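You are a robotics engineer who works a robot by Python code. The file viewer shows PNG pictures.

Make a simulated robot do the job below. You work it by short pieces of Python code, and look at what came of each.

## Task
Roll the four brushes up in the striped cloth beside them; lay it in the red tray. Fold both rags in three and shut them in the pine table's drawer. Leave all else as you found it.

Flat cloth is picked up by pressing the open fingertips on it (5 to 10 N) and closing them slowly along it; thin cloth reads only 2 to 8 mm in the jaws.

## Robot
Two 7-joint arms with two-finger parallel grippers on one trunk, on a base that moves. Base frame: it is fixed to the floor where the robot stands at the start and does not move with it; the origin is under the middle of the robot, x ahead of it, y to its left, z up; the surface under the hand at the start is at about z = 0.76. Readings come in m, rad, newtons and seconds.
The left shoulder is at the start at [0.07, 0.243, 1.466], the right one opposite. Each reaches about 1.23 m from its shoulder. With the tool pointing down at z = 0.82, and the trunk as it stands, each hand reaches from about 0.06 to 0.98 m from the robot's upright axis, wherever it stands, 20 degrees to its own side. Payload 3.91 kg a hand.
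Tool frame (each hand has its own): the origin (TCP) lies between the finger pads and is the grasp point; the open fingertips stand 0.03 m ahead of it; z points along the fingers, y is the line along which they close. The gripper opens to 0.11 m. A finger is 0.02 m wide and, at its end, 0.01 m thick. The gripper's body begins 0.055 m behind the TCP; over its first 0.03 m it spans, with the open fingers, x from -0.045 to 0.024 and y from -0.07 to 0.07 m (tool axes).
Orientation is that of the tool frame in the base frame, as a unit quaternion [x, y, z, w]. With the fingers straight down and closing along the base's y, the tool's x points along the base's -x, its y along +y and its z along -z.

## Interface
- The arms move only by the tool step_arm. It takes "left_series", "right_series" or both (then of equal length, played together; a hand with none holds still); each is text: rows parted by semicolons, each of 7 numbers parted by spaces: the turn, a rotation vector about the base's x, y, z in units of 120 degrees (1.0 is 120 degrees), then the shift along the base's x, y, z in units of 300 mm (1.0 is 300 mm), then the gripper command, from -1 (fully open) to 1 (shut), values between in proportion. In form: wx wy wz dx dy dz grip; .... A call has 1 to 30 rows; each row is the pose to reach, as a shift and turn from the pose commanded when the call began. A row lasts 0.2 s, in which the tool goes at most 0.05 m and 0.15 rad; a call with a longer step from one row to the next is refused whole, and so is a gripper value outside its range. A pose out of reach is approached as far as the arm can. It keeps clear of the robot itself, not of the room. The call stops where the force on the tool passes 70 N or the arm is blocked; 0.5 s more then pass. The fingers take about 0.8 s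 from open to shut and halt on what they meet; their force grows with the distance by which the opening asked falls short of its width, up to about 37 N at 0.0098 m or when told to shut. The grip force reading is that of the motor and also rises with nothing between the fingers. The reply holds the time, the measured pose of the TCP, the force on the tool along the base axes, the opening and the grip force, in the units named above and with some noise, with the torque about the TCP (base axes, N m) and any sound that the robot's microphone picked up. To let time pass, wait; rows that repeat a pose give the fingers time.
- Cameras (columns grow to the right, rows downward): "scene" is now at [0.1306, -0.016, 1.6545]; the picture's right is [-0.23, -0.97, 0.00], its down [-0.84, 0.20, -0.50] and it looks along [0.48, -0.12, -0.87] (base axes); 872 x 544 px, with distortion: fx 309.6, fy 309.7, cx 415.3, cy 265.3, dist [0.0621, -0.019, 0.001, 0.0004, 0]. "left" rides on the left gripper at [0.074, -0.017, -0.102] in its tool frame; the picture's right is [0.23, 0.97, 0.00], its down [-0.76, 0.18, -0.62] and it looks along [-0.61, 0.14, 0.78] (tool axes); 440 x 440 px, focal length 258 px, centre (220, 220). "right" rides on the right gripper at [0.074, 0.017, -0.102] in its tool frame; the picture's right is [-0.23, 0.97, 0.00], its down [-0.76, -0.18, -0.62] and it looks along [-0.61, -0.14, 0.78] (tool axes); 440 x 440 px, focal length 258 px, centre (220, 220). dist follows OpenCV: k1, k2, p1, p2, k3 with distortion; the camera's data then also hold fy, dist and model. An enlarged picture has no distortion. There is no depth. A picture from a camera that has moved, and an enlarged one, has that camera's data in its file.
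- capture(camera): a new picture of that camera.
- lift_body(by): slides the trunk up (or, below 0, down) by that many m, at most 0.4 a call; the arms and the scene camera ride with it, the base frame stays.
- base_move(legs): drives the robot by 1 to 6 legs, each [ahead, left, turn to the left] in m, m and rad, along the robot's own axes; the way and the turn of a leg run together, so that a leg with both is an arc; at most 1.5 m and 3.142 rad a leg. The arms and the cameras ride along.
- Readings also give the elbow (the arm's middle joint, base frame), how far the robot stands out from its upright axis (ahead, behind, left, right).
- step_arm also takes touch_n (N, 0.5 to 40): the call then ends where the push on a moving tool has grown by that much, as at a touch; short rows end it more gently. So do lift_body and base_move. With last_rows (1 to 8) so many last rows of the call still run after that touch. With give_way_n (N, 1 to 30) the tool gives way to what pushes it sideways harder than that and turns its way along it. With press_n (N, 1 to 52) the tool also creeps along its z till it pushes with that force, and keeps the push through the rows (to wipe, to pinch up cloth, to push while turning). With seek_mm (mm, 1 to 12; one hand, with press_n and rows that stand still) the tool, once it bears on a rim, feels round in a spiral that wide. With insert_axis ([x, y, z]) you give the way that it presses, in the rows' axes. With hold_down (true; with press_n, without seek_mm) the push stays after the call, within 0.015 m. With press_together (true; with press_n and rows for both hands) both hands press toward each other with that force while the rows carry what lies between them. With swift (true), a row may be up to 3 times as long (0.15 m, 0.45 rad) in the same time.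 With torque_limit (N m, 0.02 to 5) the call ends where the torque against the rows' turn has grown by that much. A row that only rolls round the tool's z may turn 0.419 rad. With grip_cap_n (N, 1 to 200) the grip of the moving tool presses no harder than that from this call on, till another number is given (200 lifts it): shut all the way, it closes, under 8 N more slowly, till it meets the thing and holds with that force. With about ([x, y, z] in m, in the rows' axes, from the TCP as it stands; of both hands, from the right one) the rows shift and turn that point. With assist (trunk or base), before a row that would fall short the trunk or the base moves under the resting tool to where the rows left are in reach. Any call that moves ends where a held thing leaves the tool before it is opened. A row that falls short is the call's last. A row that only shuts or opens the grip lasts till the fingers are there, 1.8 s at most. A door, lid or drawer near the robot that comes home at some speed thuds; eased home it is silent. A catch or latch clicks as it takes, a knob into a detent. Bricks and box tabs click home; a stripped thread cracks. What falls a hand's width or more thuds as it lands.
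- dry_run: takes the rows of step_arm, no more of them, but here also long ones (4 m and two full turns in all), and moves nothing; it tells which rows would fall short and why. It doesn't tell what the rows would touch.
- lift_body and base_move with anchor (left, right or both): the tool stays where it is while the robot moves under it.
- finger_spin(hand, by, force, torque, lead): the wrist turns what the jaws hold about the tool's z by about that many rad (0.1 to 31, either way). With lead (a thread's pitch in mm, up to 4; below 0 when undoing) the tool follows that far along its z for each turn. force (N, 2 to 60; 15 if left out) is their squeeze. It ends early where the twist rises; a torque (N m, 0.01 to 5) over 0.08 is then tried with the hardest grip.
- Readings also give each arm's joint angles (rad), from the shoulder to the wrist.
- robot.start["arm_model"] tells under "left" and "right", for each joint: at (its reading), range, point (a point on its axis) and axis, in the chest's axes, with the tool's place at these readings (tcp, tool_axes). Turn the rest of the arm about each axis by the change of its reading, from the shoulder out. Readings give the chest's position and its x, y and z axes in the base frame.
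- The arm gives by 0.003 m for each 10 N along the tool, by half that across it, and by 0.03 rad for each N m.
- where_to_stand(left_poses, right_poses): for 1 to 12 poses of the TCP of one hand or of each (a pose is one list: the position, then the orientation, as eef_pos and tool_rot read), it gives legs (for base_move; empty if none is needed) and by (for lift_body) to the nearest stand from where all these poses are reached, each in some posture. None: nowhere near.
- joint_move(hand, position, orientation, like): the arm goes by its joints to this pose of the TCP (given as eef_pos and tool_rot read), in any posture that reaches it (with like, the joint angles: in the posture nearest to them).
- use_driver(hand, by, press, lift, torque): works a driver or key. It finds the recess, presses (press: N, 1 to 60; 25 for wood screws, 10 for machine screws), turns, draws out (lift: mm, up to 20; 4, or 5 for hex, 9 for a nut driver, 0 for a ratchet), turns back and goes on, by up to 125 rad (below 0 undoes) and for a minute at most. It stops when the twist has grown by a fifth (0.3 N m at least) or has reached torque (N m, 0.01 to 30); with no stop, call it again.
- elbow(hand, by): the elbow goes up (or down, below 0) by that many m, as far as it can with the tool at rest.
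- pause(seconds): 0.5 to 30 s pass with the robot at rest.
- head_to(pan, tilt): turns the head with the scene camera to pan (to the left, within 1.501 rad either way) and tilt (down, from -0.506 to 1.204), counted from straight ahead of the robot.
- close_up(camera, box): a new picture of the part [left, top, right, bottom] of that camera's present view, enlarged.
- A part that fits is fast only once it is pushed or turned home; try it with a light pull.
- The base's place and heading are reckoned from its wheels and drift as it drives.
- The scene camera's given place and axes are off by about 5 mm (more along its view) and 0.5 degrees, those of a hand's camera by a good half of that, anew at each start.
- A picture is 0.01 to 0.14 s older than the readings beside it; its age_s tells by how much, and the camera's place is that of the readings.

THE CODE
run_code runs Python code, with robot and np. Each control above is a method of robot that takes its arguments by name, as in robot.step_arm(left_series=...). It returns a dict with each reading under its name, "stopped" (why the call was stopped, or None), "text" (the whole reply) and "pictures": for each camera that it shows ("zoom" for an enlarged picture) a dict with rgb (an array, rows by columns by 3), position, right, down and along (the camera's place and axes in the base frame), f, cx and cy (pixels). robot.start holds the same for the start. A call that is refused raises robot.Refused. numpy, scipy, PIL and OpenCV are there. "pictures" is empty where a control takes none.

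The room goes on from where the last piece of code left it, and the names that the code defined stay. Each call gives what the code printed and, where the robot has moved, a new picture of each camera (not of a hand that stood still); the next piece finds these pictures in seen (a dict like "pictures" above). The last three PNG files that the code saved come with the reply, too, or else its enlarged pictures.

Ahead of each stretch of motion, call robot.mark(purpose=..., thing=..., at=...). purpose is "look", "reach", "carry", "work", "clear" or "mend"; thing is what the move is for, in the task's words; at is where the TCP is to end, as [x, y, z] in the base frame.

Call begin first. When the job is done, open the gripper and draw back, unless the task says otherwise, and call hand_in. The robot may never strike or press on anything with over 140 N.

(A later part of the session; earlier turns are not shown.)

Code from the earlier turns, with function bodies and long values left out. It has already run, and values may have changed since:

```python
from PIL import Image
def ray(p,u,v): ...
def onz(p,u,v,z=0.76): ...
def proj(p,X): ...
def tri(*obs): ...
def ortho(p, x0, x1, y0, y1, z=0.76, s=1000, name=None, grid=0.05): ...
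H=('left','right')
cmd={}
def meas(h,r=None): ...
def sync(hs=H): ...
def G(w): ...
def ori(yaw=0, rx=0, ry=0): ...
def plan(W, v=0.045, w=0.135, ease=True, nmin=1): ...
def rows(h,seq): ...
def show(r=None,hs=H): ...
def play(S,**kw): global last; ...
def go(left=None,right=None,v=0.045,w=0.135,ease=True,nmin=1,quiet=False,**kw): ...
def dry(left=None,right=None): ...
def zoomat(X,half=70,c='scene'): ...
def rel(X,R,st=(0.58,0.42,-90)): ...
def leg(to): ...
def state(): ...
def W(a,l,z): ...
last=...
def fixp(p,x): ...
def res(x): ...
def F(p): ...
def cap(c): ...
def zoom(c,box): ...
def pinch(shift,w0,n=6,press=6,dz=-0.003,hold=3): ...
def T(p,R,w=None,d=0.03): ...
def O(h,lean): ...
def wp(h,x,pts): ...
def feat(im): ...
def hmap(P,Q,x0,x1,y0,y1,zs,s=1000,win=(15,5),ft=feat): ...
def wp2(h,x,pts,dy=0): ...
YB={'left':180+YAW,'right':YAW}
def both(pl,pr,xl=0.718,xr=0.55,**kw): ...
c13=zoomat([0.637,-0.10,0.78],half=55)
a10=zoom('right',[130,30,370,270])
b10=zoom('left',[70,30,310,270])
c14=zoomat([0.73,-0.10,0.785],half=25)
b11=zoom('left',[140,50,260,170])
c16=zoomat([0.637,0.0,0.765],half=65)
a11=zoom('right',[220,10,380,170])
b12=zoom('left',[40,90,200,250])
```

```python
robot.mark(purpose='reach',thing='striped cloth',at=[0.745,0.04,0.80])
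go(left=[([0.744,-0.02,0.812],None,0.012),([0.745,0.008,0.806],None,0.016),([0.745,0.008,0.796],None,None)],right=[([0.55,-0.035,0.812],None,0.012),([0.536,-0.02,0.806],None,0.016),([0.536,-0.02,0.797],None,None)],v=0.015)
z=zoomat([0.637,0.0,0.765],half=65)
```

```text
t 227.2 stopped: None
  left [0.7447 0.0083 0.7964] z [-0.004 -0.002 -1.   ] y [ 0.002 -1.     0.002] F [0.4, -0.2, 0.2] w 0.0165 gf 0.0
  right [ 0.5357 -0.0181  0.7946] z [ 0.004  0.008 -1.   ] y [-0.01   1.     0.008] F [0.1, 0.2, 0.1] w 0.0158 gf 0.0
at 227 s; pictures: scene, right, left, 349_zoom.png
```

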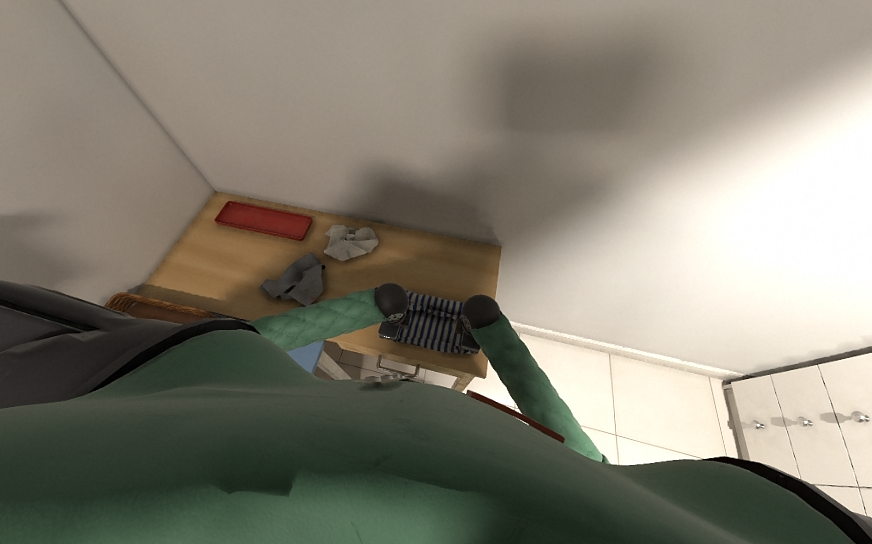

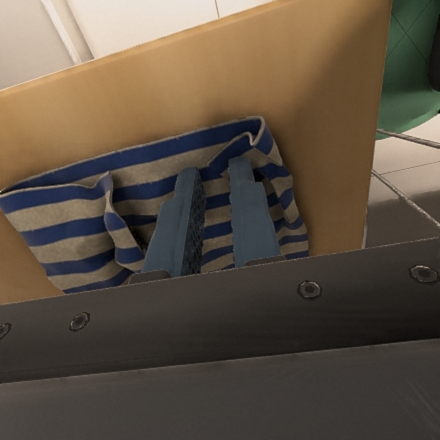

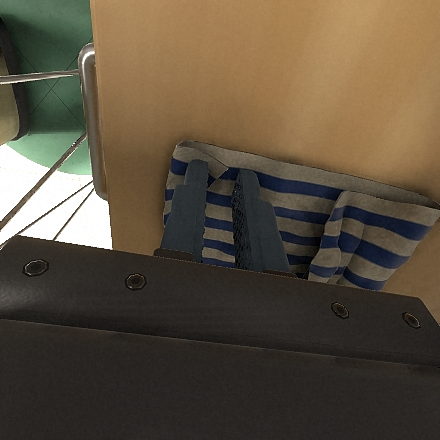

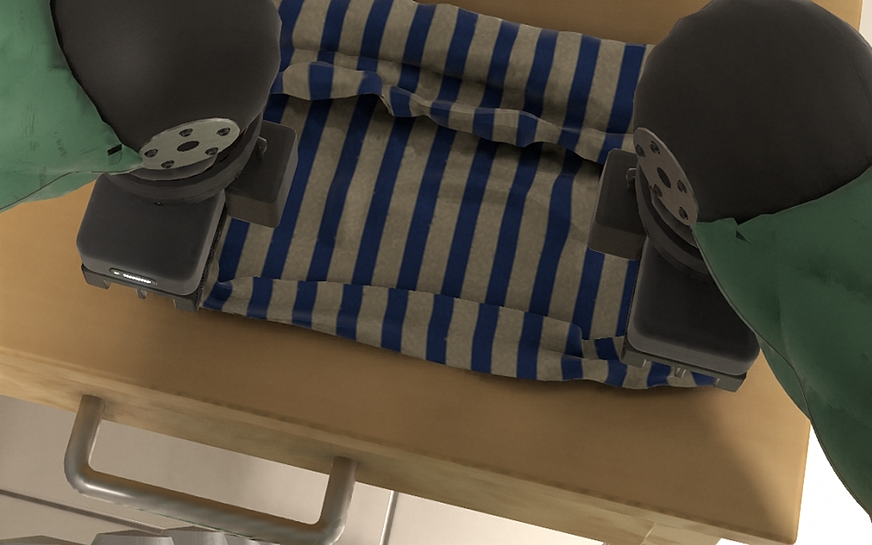

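```python
go(left=[([0.745,0.014,0.803],None,0.034),([0.745,0.025,0.803],None,0.052),([0.745,0.025,0.7965],None,None)],right=[([0.536,-0.013,0.804],None,0.034),([0.536,0.001,0.804],None,0.058),([0.536,0.001,0.7985],None,None)],v=0.008,quiet=True)
go(left=[([0.745,0.025,0.7915],None,None)],right=[([0.536,0.001,0.7935],None,None)],v=0.002,ease=False,touch_n=2.5)
pl=cmd['left'][0].copy();pr=cmd['right'][0].copy()
go(left=[(pl+[0,0.008,0.0008],None,None),(pl+[0,0.018,0.007],None,None),(pl+[0,0.034,0.012],None,None)],right=[(pr+[0,0.010,0.0008],None,None),(pr+[0,0.024,0.008],None,None),(pr+[0,0.042,0.014],None,None)],v=0.007)
z=zoomat([0.637,0.0,0.765],half=65)
```

```text
t 230.5 stopped: stopped in row 3 (right hand): the force on the tool changed by as much as was asked; the commanded pose now lies on the row's line, as far along as the tool got
  left [0.7452 0.0247 0.7922] z [-0.006  0.    -1.   ] y [ 0. -1.  0.] F [0.6, -0.3, 0.3] w 0.0505 gf 0.2
  right [0.5361 0.0029 0.7921] z [ 0.002  0.006 -1.   ] y [-0.01   1.     0.006] F [-0.1, 0.1, 0.6] w 0.059 gf 0.0
t 232.3 stopped: None
  left [0.745  0.0589 0.8047] z [-0.006  0.    -1.   ] y [ 0. -1.  0.] F [0.4, 0.0, 0.1] w 0.0505 gf 0.0
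  right [0.5363 0.0445 0.8058] z [ 0.002  0.008 -1.   ] y [-0.01   1.     0.008] F [-0.1, 0.0, -0.1] w 0.059 gf 0.1
at 232 s; pictures: scene, right, left, 355_zoom.png
```

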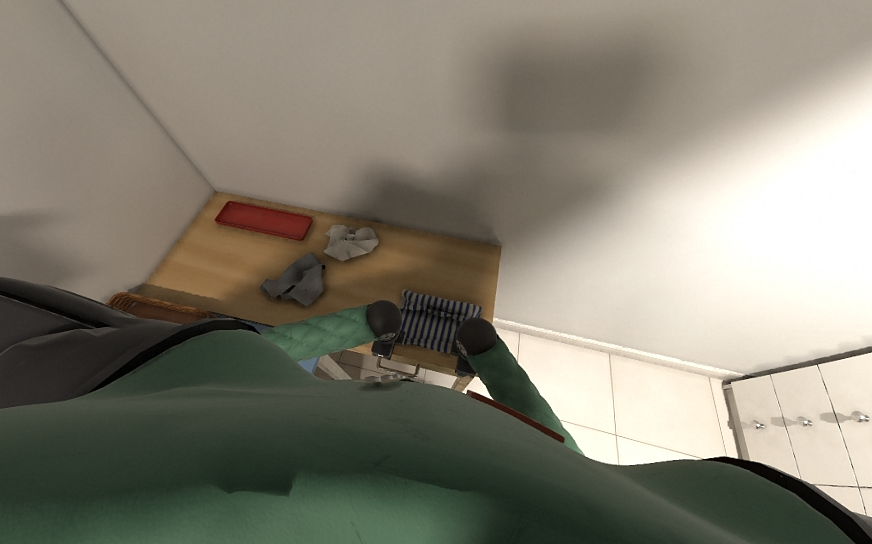

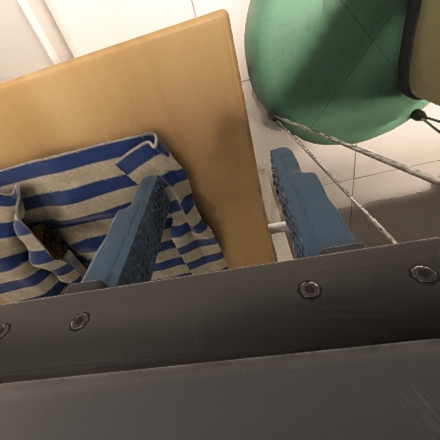

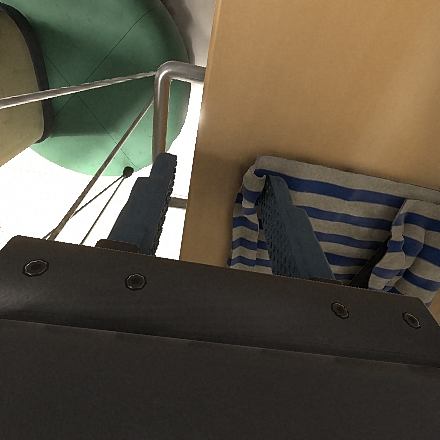

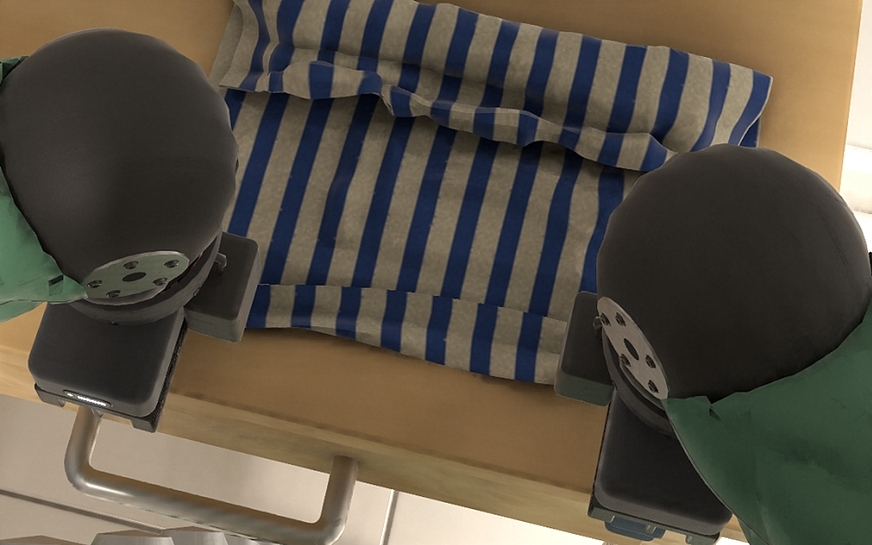

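```python
b13=zoom('left',[190,130,330,270]);a12=zoom('right',[90,110,250,270]);c17=zoomat([0.68,0.02,0.765],half=45)
Image.fromarray(np.hstack([a12['rgb'],b13['rgb']])).save('o1.png');Image.fromarray(c17['rgb']).save('o2.png')
Image.fromarray(np.hstack([ortho(q,0.49,0.78,-0.04,0.07,z=0.765,s=2400,grid=0.02) for q in (zoomat([0.637,0.0,0.765],half=65),cap('right'),cap('left'))])).save('o3.png')
```

```text
at 232 s; pictures: o1.png, o2.png, o3.png
```

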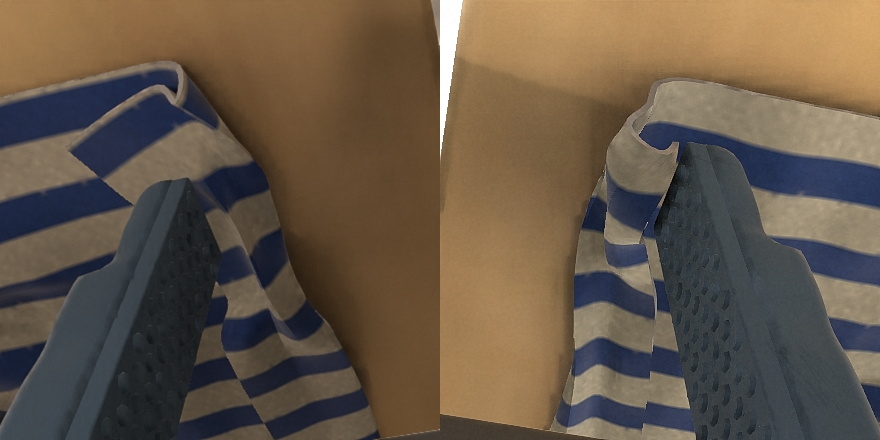

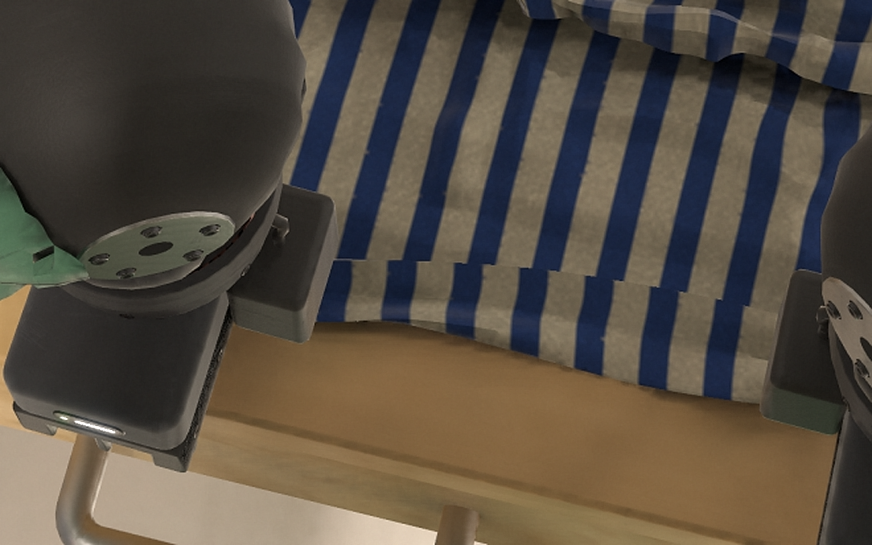

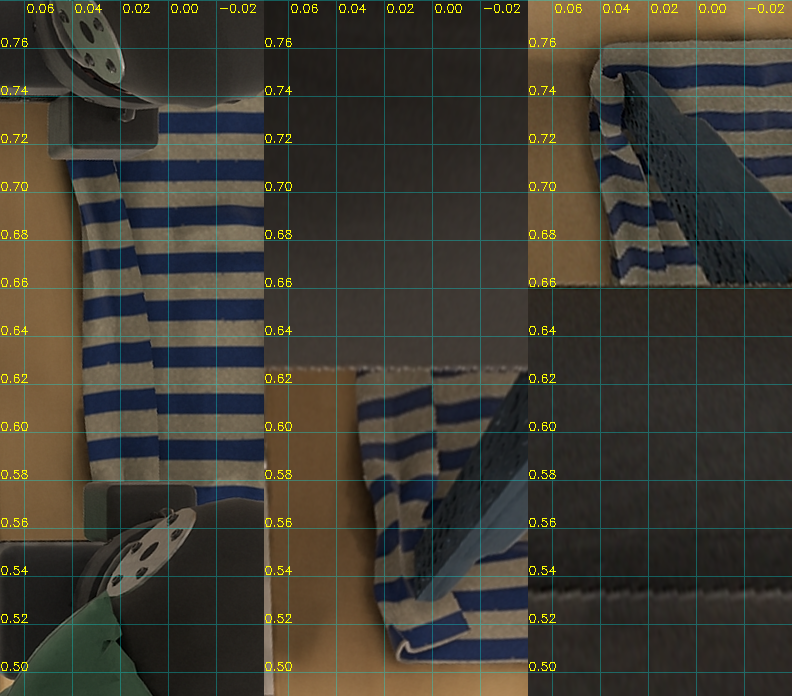

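```python
robot.mark(purpose='work',thing='striped cloth',at=[0.70,0.04,0.791])
go(left=[([0.742,0.055,0.822],None,0.045),([0.705,0.018,0.82],None,0.013),([0.698,0.0125,0.797],ori(180.3,1),None)],right=[([0.54,0.04,0.818],None,0.05),([0.556,0.003,0.816],None,0.013),([0.56,0.0,0.7985],ori(0.3,1),None)],v=0.018)
S={}
for h in H:
    p,R,w=cmd[h]; p=p+np.array([0,0,-0.004 if h=='left' else -0.005])
    S[h]=[(p,R,0.013)]*3+[(p+np.array([0,0.025,0])*max(0,k-0.08)/0.92,R,0.013+0.05*k) for k in np.linspace(0,1,9)[1:]]
play(S,press_n=7);show()
z=zoomat([0.637,0.0,0.765],half=65)
```

```text
t 234.0 stopped: None
  left [0.6978 0.0122 0.7969] z [ 0.004  0.02  -1.   ] y [ 0.008 -1.    -0.02 ] F [0.6, -0.1, 0.3] w 0.0125 gf 0.2
  right [0.5598 0.0003 0.7983] z [-0.002  0.018 -1.   ] y [-0.006  1.     0.018] F [0.1, 0.1, 0.3] w 0.0127 gf 0.2
t 236.6 stopped: None
  left [0.6972 0.0367 0.7917] z [ 0.002  0.01  -1.   ] y [ 0.012 -1.    -0.01 ] F [0.2, -2.4, 6.3] w 0.0628 gf 0.1
  right [0.5606 0.0238 0.7921] z [-0.    0.01 -1.  ] y [-0.002  1.     0.01 ] F [-0.2, -1.4, 5.2] w 0.063 gf 0.2
at 237 s; pictures: scene, right, left, 368_zoom.png
```

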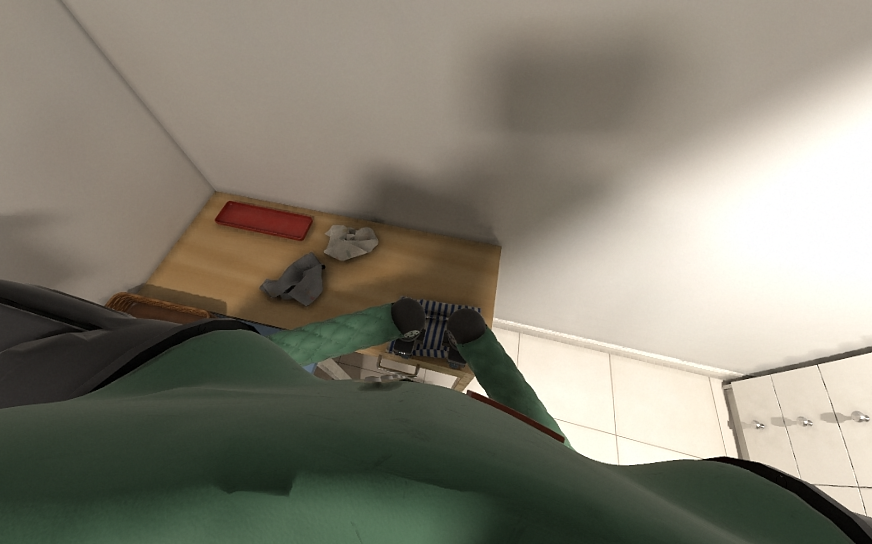

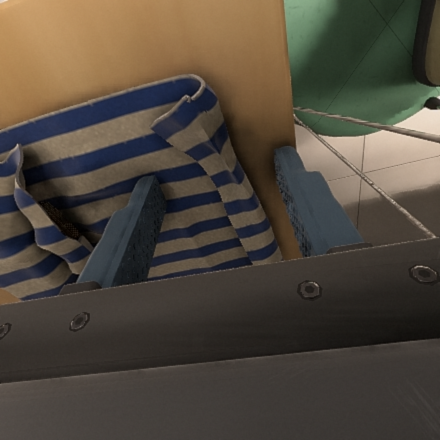

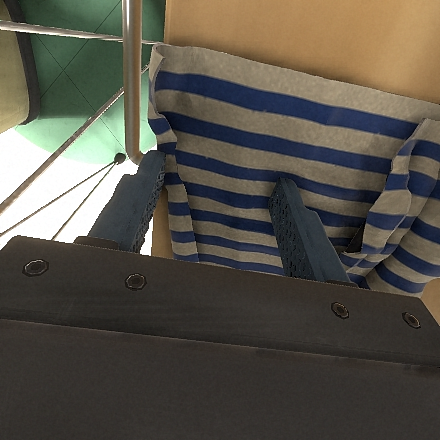

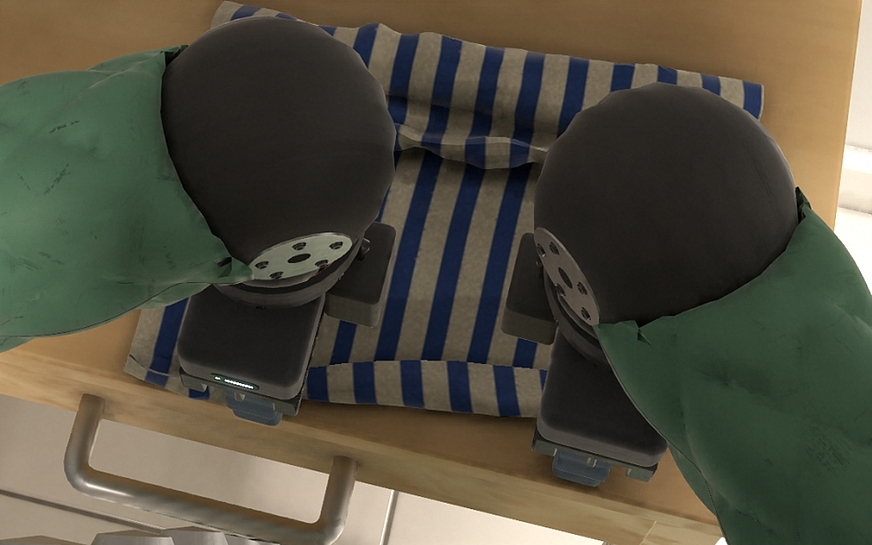

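```python
b14=zoom('left',[100,30,340,270]);a13=zoom('right',[110,50,330,270])
Image.fromarray(np.hstack([a13['rgb'],b14['rgb']])).save('o1.png')
Image.fromarray(np.hstack([ortho(q,0.49,0.78,-0.07,0.09,z=0.765,s=2000,grid=0.02) for q in (zoomat([0.637,0.0,0.765],half=65),cap('right'),cap('left'))])).save('o3.png')
```

```text
at 237 s; pictures: o1.png, o3.png
```

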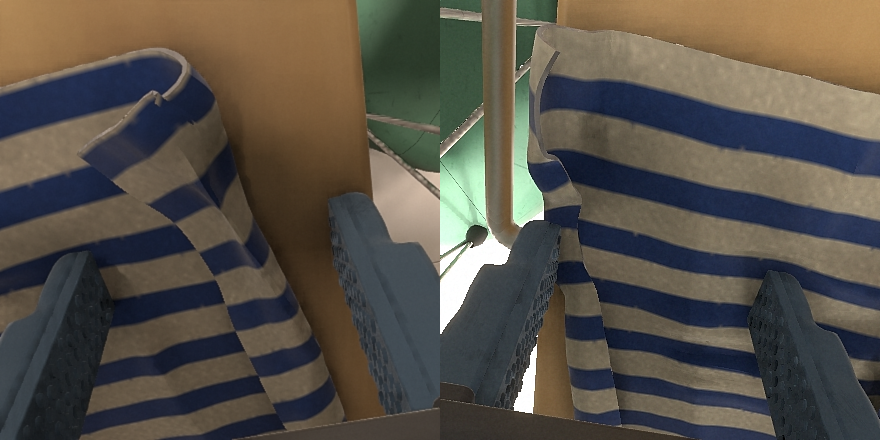

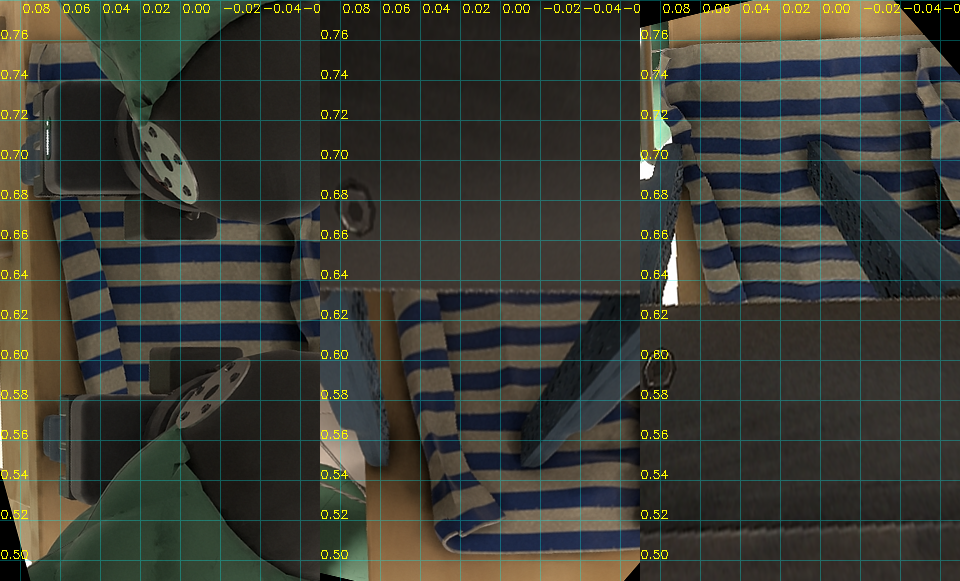

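```python
robot.mark(purpose='reach',thing='striped cloth',at=[0.70,0.065,0.795])
S={}
for h,tgt in (('left',[0.70,0.065,0.7945]),('right',[0.556,0.039,0.7955])):
    p,R,w=cmd[h]; tgt=np.array(tgt); p=np.array([p[0],p[1],tgt[2]]); R=ori(YB[h])
    S[h]=[(p,R,0.063)]+[(p+(tgt-p)*k,R,0.063*(1-k)) for k in np.linspace(0,1,7)[1:]]+[(tgt,R,0.0)]
play(S);show()
b14=zoom('left',[100,30,340,270]);a13=zoom('right',[110,50,330,270])
Image.fromarray(np.hstack([a13['rgb'],b14['rgb']])).save('o1.png');Image.fromarray(zoomat([0.637,-0.02,0.765],half=65)['rgb']).save('o2.png')
```

```text
t 238.3 stopped: None
  left [0.7001 0.0661 0.7929] z [-0.002  0.008 -1.   ] y [ 0.006 -1.    -0.008] F [-1.3, -0.9, 0.6] w 0.002 gf 37.2
  right [0.5557 0.0397 0.7932] z [-0.004  0.01  -1.   ] y [-0.008  1.     0.01 ] F [1.9, 0.0, 1.1] w 0.0025 gf 3.9
at 238 s; pictures: scene, right, left, o1.png, o2.png
```

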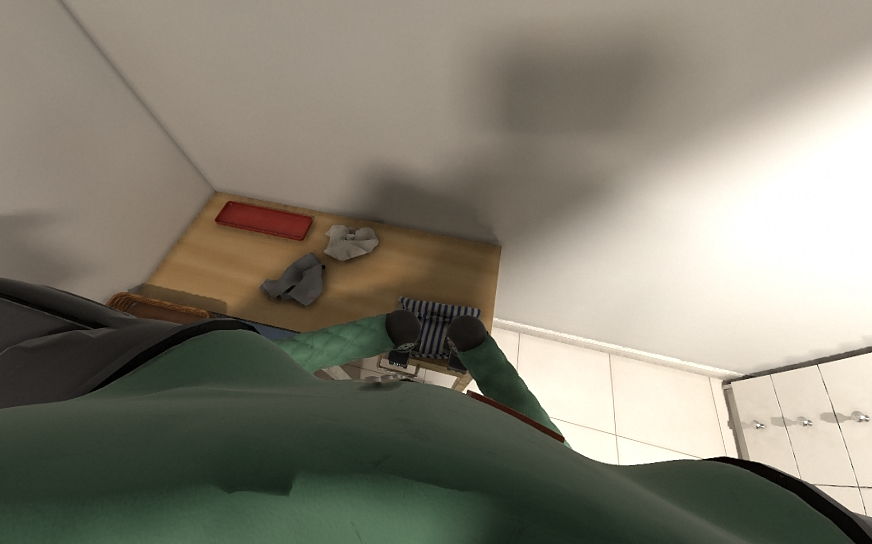

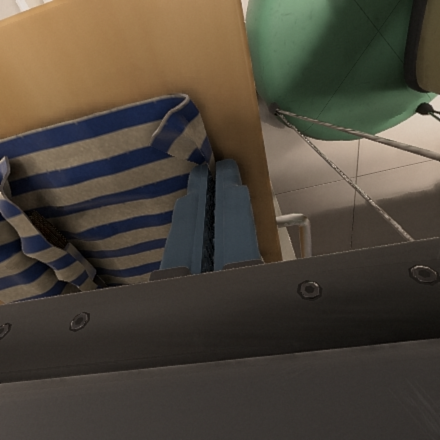

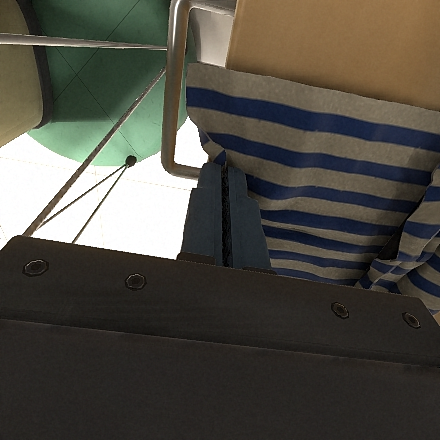

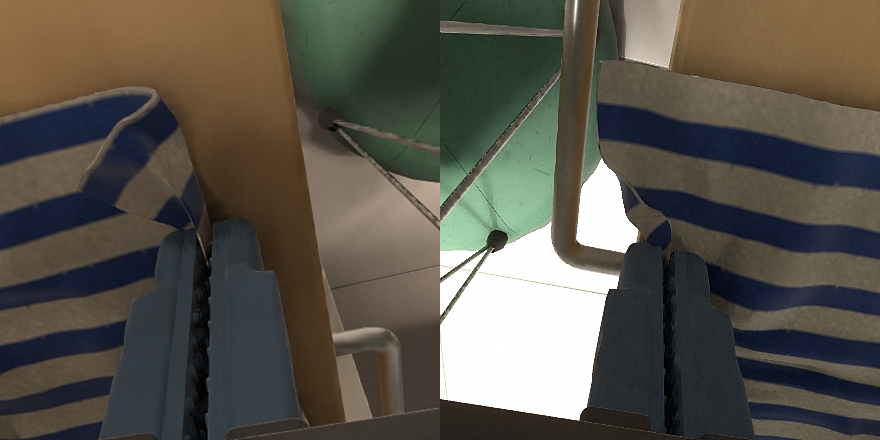

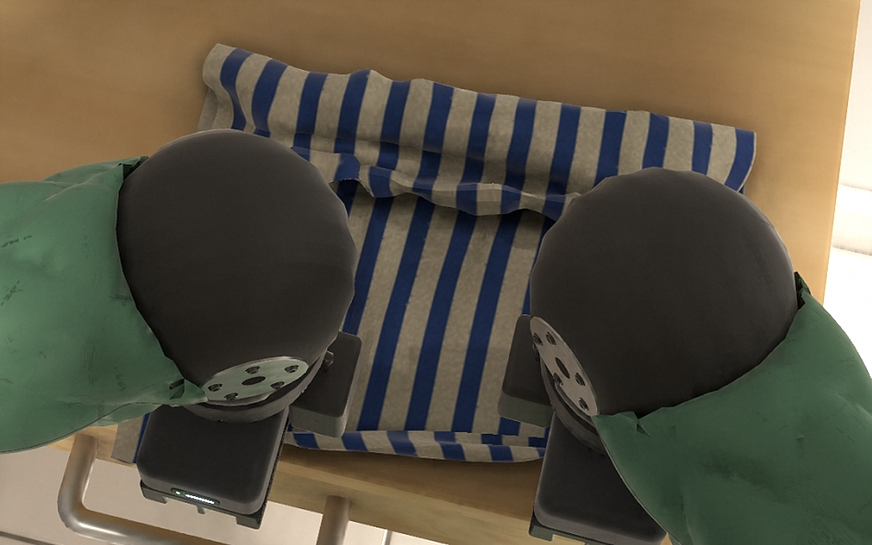

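```python
robot.mark(purpose='work',thing='striped cloth',at=[0.70,-0.155,0.81])
for h in H: cmd[h][2]=0.0
both([(0.048,0.798,0,0.0),(0.002,0.853,0,None),(-0.06,0.872,0,None),(-0.124,0.848,-5,None),(-0.150,0.803,-10,None)],
     [(0.027,0.793,0,0.0),(-0.010,0.838,0,None),(-0.062,0.855,0,None),(-0.112,0.833,-5,None),(-0.134,0.803,-10,None)],xl=0.70,xr=0.556,v=0.022)
c18=zoomat([0.637,-0.10,0.78],half=60)
ortho(c18,0.47,0.79,-0.20,-0.02,z=0.772,s=2500,name='o1.png',grid=0.02);Image.fromarray(c18['rgb']).save('o2.png')
```

```text
t 241.7 stopped: None
  left [ 0.7    -0.1536  0.8298] z [ 0.002  0.177 -0.984] y [ 0.004 -0.984 -0.177] F [0.5, -0.2, 0.5] w 0.002 gf 36.9
  right [ 0.5557 -0.1386  0.8303] z [-0.003  0.177 -0.984] y [-0.008  0.984  0.177] F [0.6, 0.2, -0.1] w 0.0022 gf 37.0
at 242 s; pictures: scene, right, left, o1.png, o2.png
```

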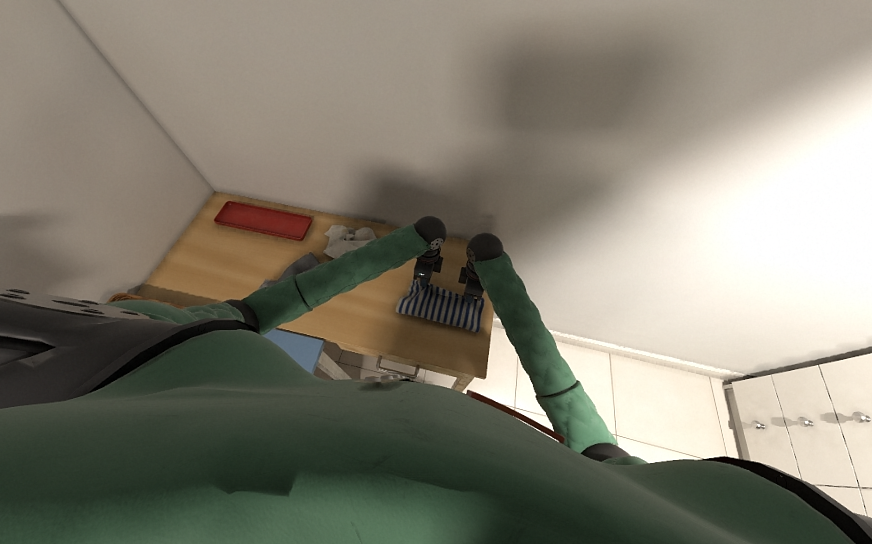

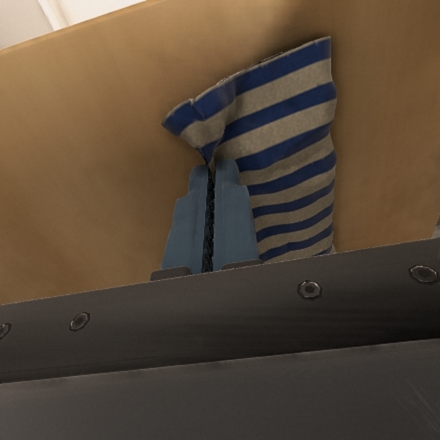

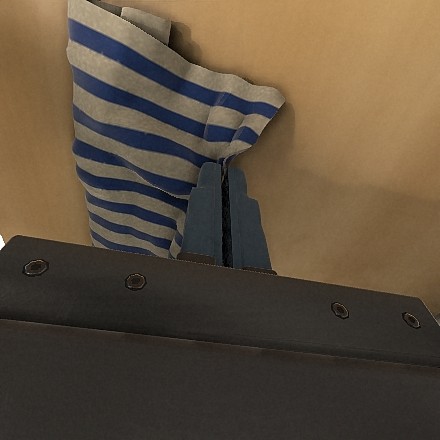

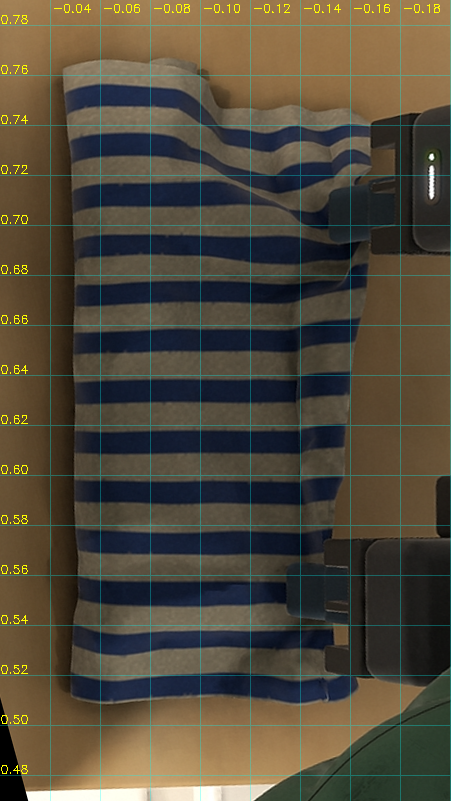

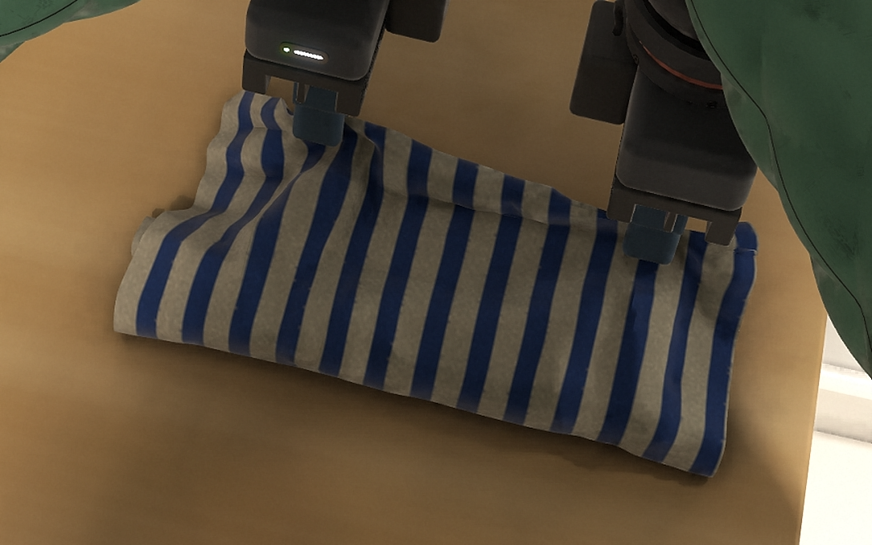

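```python
both([(-0.161,0.788,-10,0.0),(-0.166,0.773,-10,None)],[(-0.145,0.788,-10,0.0),(-0.150,0.773,-10,None)],xl=0.70,xr=0.556,v=0.01)
for h in H: cmd[h][2]=0.003
both([(-0.172,0.774,-10,0.016)],[(-0.156,0.774,-10,0.016)],xl=0.70,xr=0.556,nmin=3,quiet=True)
both([(-0.182,0.778,-8,0.016),(-0.192,0.80,-4,None),(-0.18,0.83,0,None)],[(-0.166,0.778,-8,0.016),(-0.177,0.80,-4,None),(-0.18,0.83,0,None)],xl=0.70,xr=0.556,v=0.018)
c19=zoomat([0.637,-0.11,0.78],half=58);a14=zoom('right',[160,30,400,270]);b15=zoom('left',[40,30,280,270])
ortho(c19,0.47,0.79,-0.21,-0.03,z=0.770,s=2500,name='o1.png',grid=0.02);Image.fromarray(c19['rgb']).save('o2.png');Image.fromarray(np.hstack([a14['rgb'],b15['rgb']])).save('o3.png')
```

```text
t 243.0 stopped: None
  left [ 0.7002 -0.1694  0.7999] z [ 0.002  0.177 -0.984] y [ 0.004 -0.984 -0.177] F [0.0, 0.0, 0.4] w 0.002 gf 36.8
  right [ 0.5553 -0.1545  0.7998] z [-0.001  0.177 -0.984] y [-0.006  0.984  0.177] F [1.0, 0.1, 0.3] w 0.0022 gf 37.4
t 245.3 stopped: None
  left [ 0.7004 -0.1785  0.8573] z [ 0.002  0.008 -1.   ] y [ 0.006 -1.    -0.008] F [0.6, -0.1, 0.3] w 0.0163 gf 0.1
  right [ 0.5551 -0.1793  0.857 ] z [-0.004  0.006 -1.   ] y [-0.006  1.     0.006] F [0.1, -0.1, -0.1] w 0.0163 gf 0.1
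at 245 s; pictures: scene, right, left, o1.png, o2.png, o3.png
```

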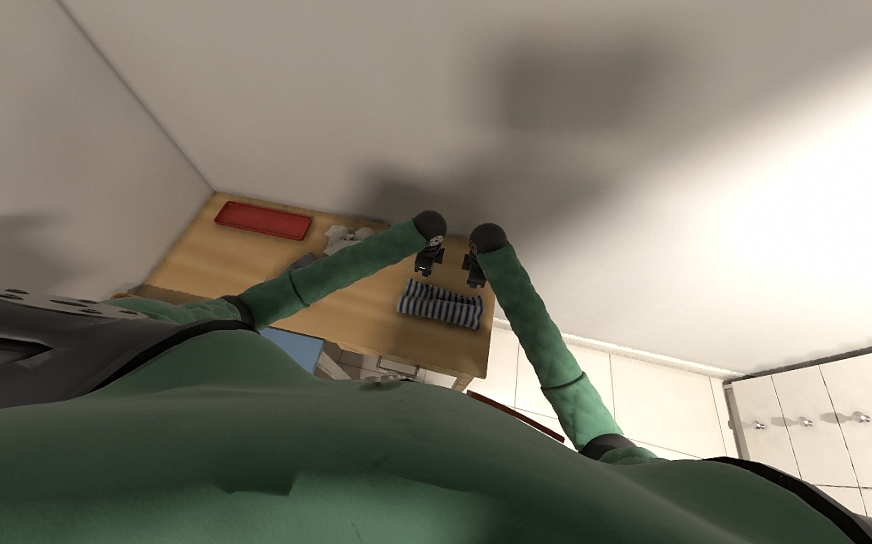

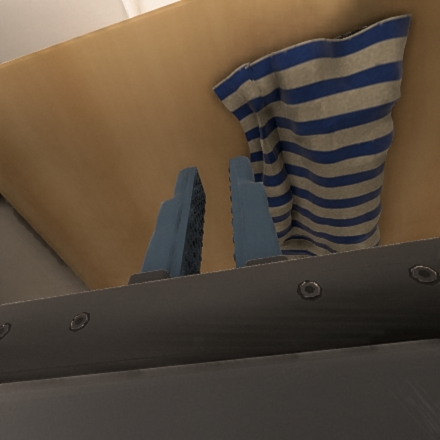

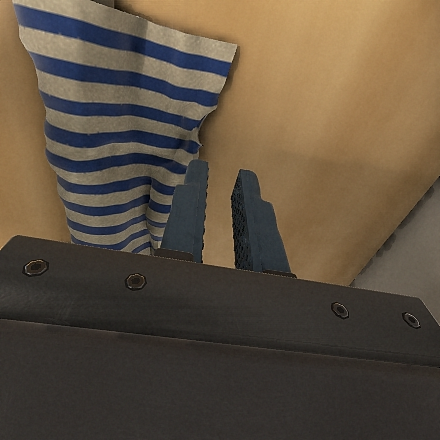

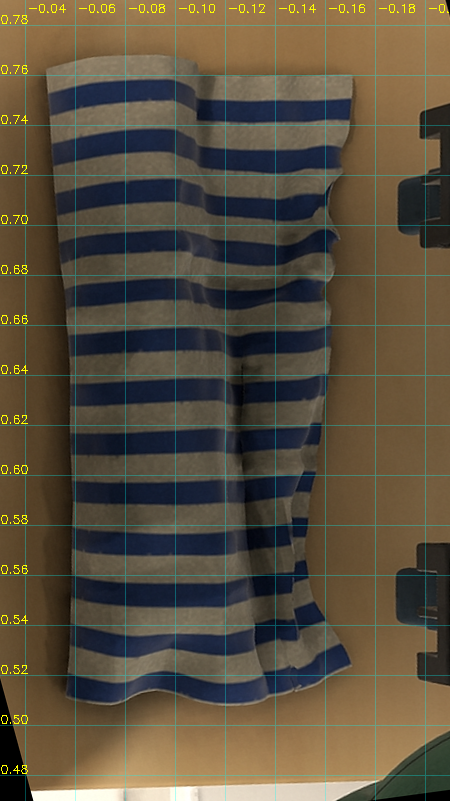

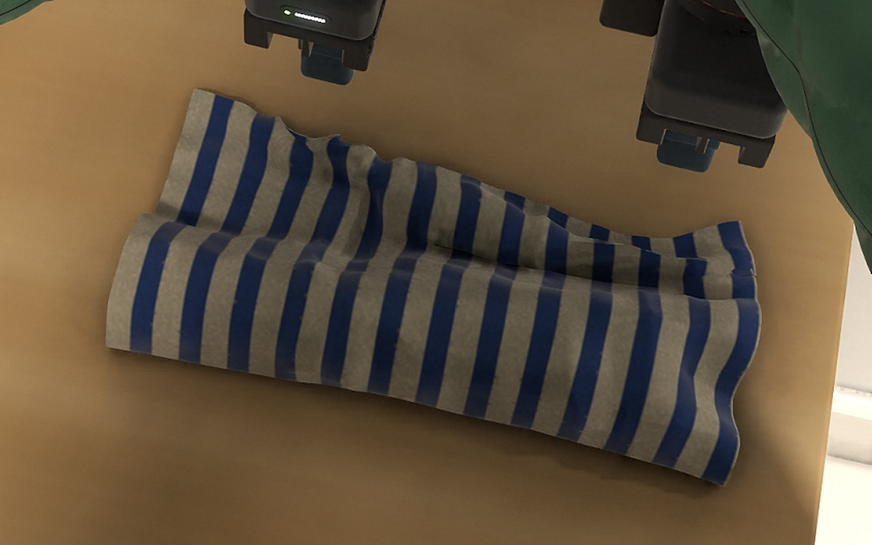

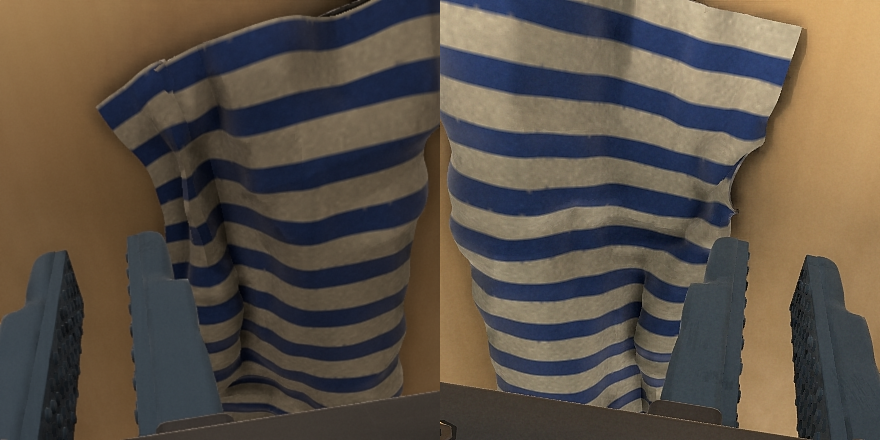

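```python
robot.mark(purpose='reach',thing='rolled striped cloth',at=[0.638,-0.091,0.7925])
go(left=[([0.67,-0.13,0.858],None,0.05),([0.64,-0.093,0.845],ori(182),0.078),([0.638,-0.091,0.83],None,None),([0.638,-0.091,0.80],None,None)],
   right=[([0.50,-0.18,0.865],None,None),([0.45,-0.17,0.87],ori(-20),0.03),([0.43,-0.16,0.87],ori(-30),0.03)],v=0.03,grip_cap_n=200)
go(left=[([0.638,-0.091,0.7945],None,None)],v=0.003,ease=False,touch_n=3)
p,R,_=cmd['left']
play({'left':[(p,R,w) for w in (0.068,0.058,0.048,0.04,0.032,0.02,0.0,0.0)]});show(hs=['left'])
z=zoomat([0.637,-0.10,0.78],half=60)
```

```text
t 248.5 stopped: None
  left [ 0.6386 -0.0902  0.7974] z [ 0.002  0.002 -1.   ] y [ 0.032 -0.999 -0.002] F [0.4, -0.2, 0.4] w 0.078 gf 0.0
  right [ 0.4296 -0.1593  0.8671] z [ 0.006  0.007 -1.   ] y [0.493 0.87  0.009] F [0.2, -0.1, 0.0] w 0.0293 gf 0.0
t 249.3 stopped: None
  left [ 0.6383 -0.09    0.792 ] z [ 0.002  0.002 -1.   ] y [ 0.032 -0.999 -0.002] F [0.6, -0.2, 0.2] w 0.078 gf 0.1
t 266.5 stopped: None
  left [ 0.6382 -0.0904  0.7949] z [-0.     0.002 -1.   ] y [ 0.034 -0.999 -0.002] F [1.0, 2.6, 9.2] w 0.0255 gf 36.2
at 267 s; pictures: scene, right, left, 398_zoom.png
```

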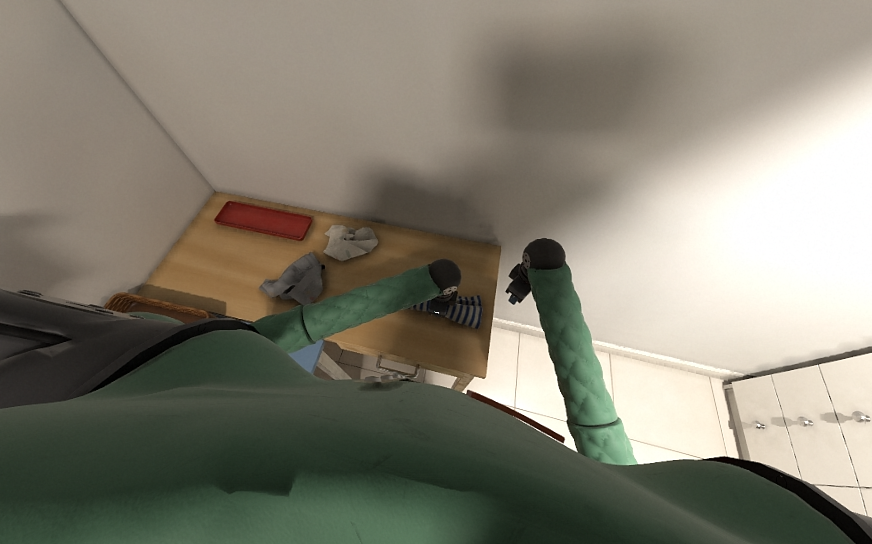

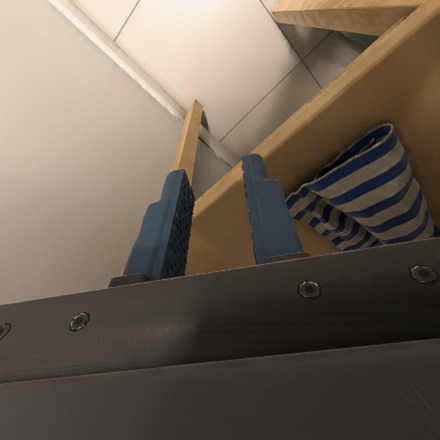

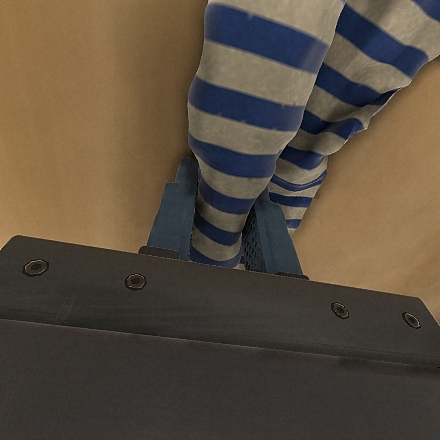

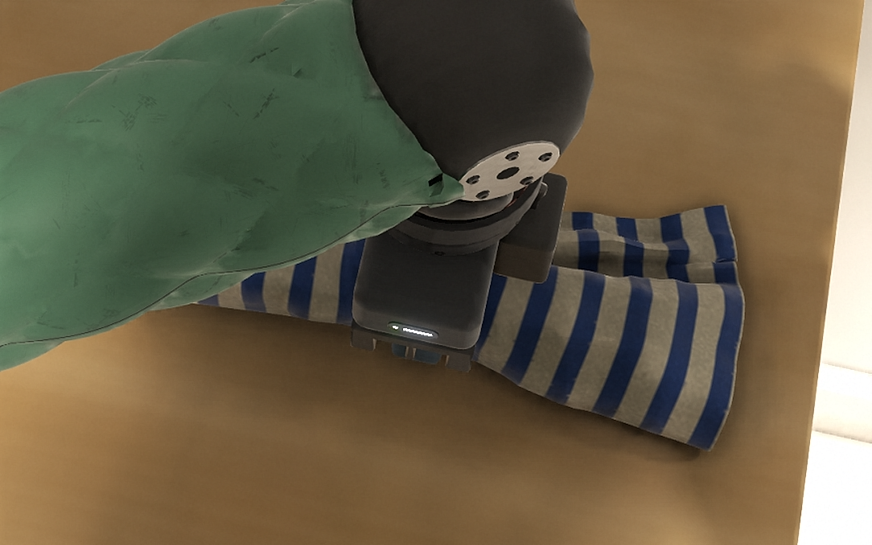

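```python
robot.mark(purpose='carry',thing='rolled striped cloth',at=[1.32,-0.262,0.81])
cmd['left'][2]=0.0
go(left=[([0.638,-0.091,0.819],None,0.0)],v=0.0016,ease=False)
z=zoomat([0.637,-0.10,0.79],half=60)
```

```text
t 270.0 stopped: None
  left [ 0.6383 -0.0893  0.8159] z [-0.     0.006 -1.   ] y [ 0.034 -0.999 -0.006] F [0.6, 5.9, -0.8] w 0.0253 gf 35.1
at 270 s; pictures: scene, left, 402_zoom.png
```

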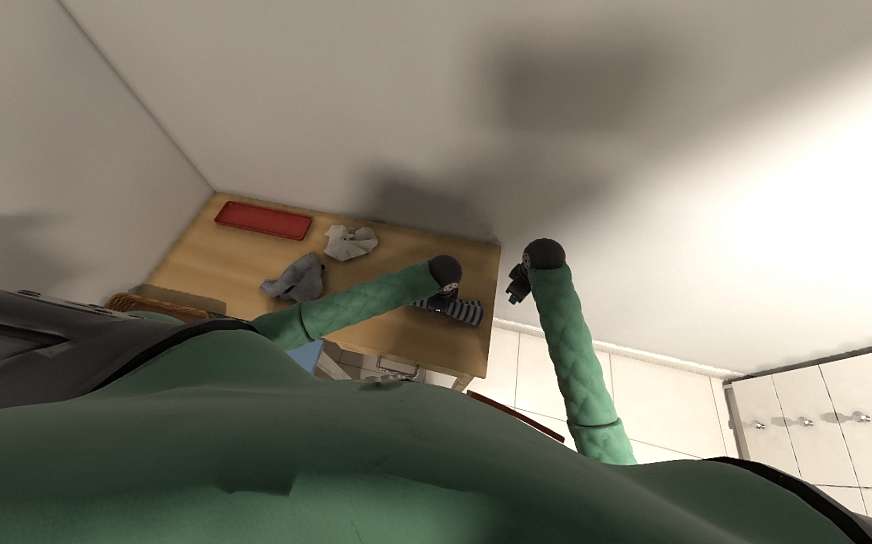

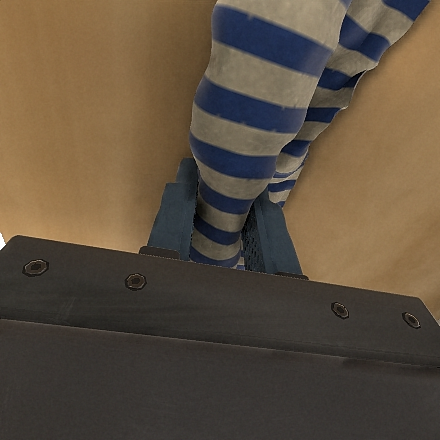

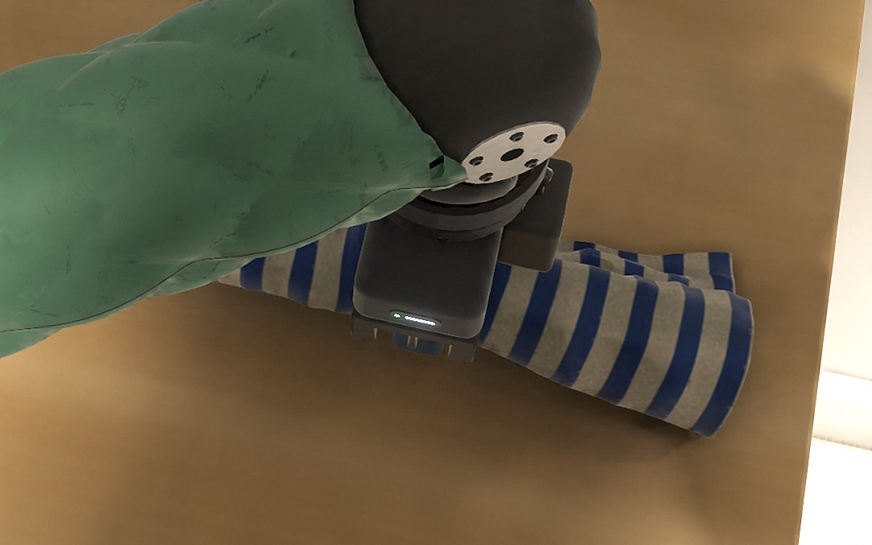

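```python
go(left=[([0.638,-0.091,0.85],None,0.0)],v=0.004,ease=False)
if not last['stopped'] and last['left_grip_width']>0.0225:
    go(left=[([0.66,-0.092,0.872],None,0.0),([0.80,-0.10,0.878],ori(182.3),None),([1.25,-0.135,0.878],ori(182.5),None),([1.318,-0.15,0.868],None,None)],v=0.032)
state()
z=zoomat([1.28,-0.2,0.80],half=70)
```

```text
t 275.7 stopped: None
  left [ 0.6387 -0.0902  0.8473] z [-0.     0.004 -1.   ] y [ 0.034 -0.999 -0.004] F [0.6, -1.5, 0.8] w 0.025 gf 34.9
t 280.6 stopped: None
  left [ 1.3206 -0.1541  0.8653] z [ 0.002 -0.004 -1.   ] y [ 0.044 -0.999  0.004] F [-0.2, -1.4, 0.6] w 0.025 gf 34.3
  robot x, y, heading [0.587, 0.3853, -1.552]
  left_elbow [1.339, 0.303, 1.281]
  right_elbow [0.213, 0.283, 0.94]
  stands out [0.61, 0.27, 0.84, 0.45]
  trunk travel left (down, up) [-0.911, 0.029]
at 281 s; pictures: scene, left, 407_zoom.png
```

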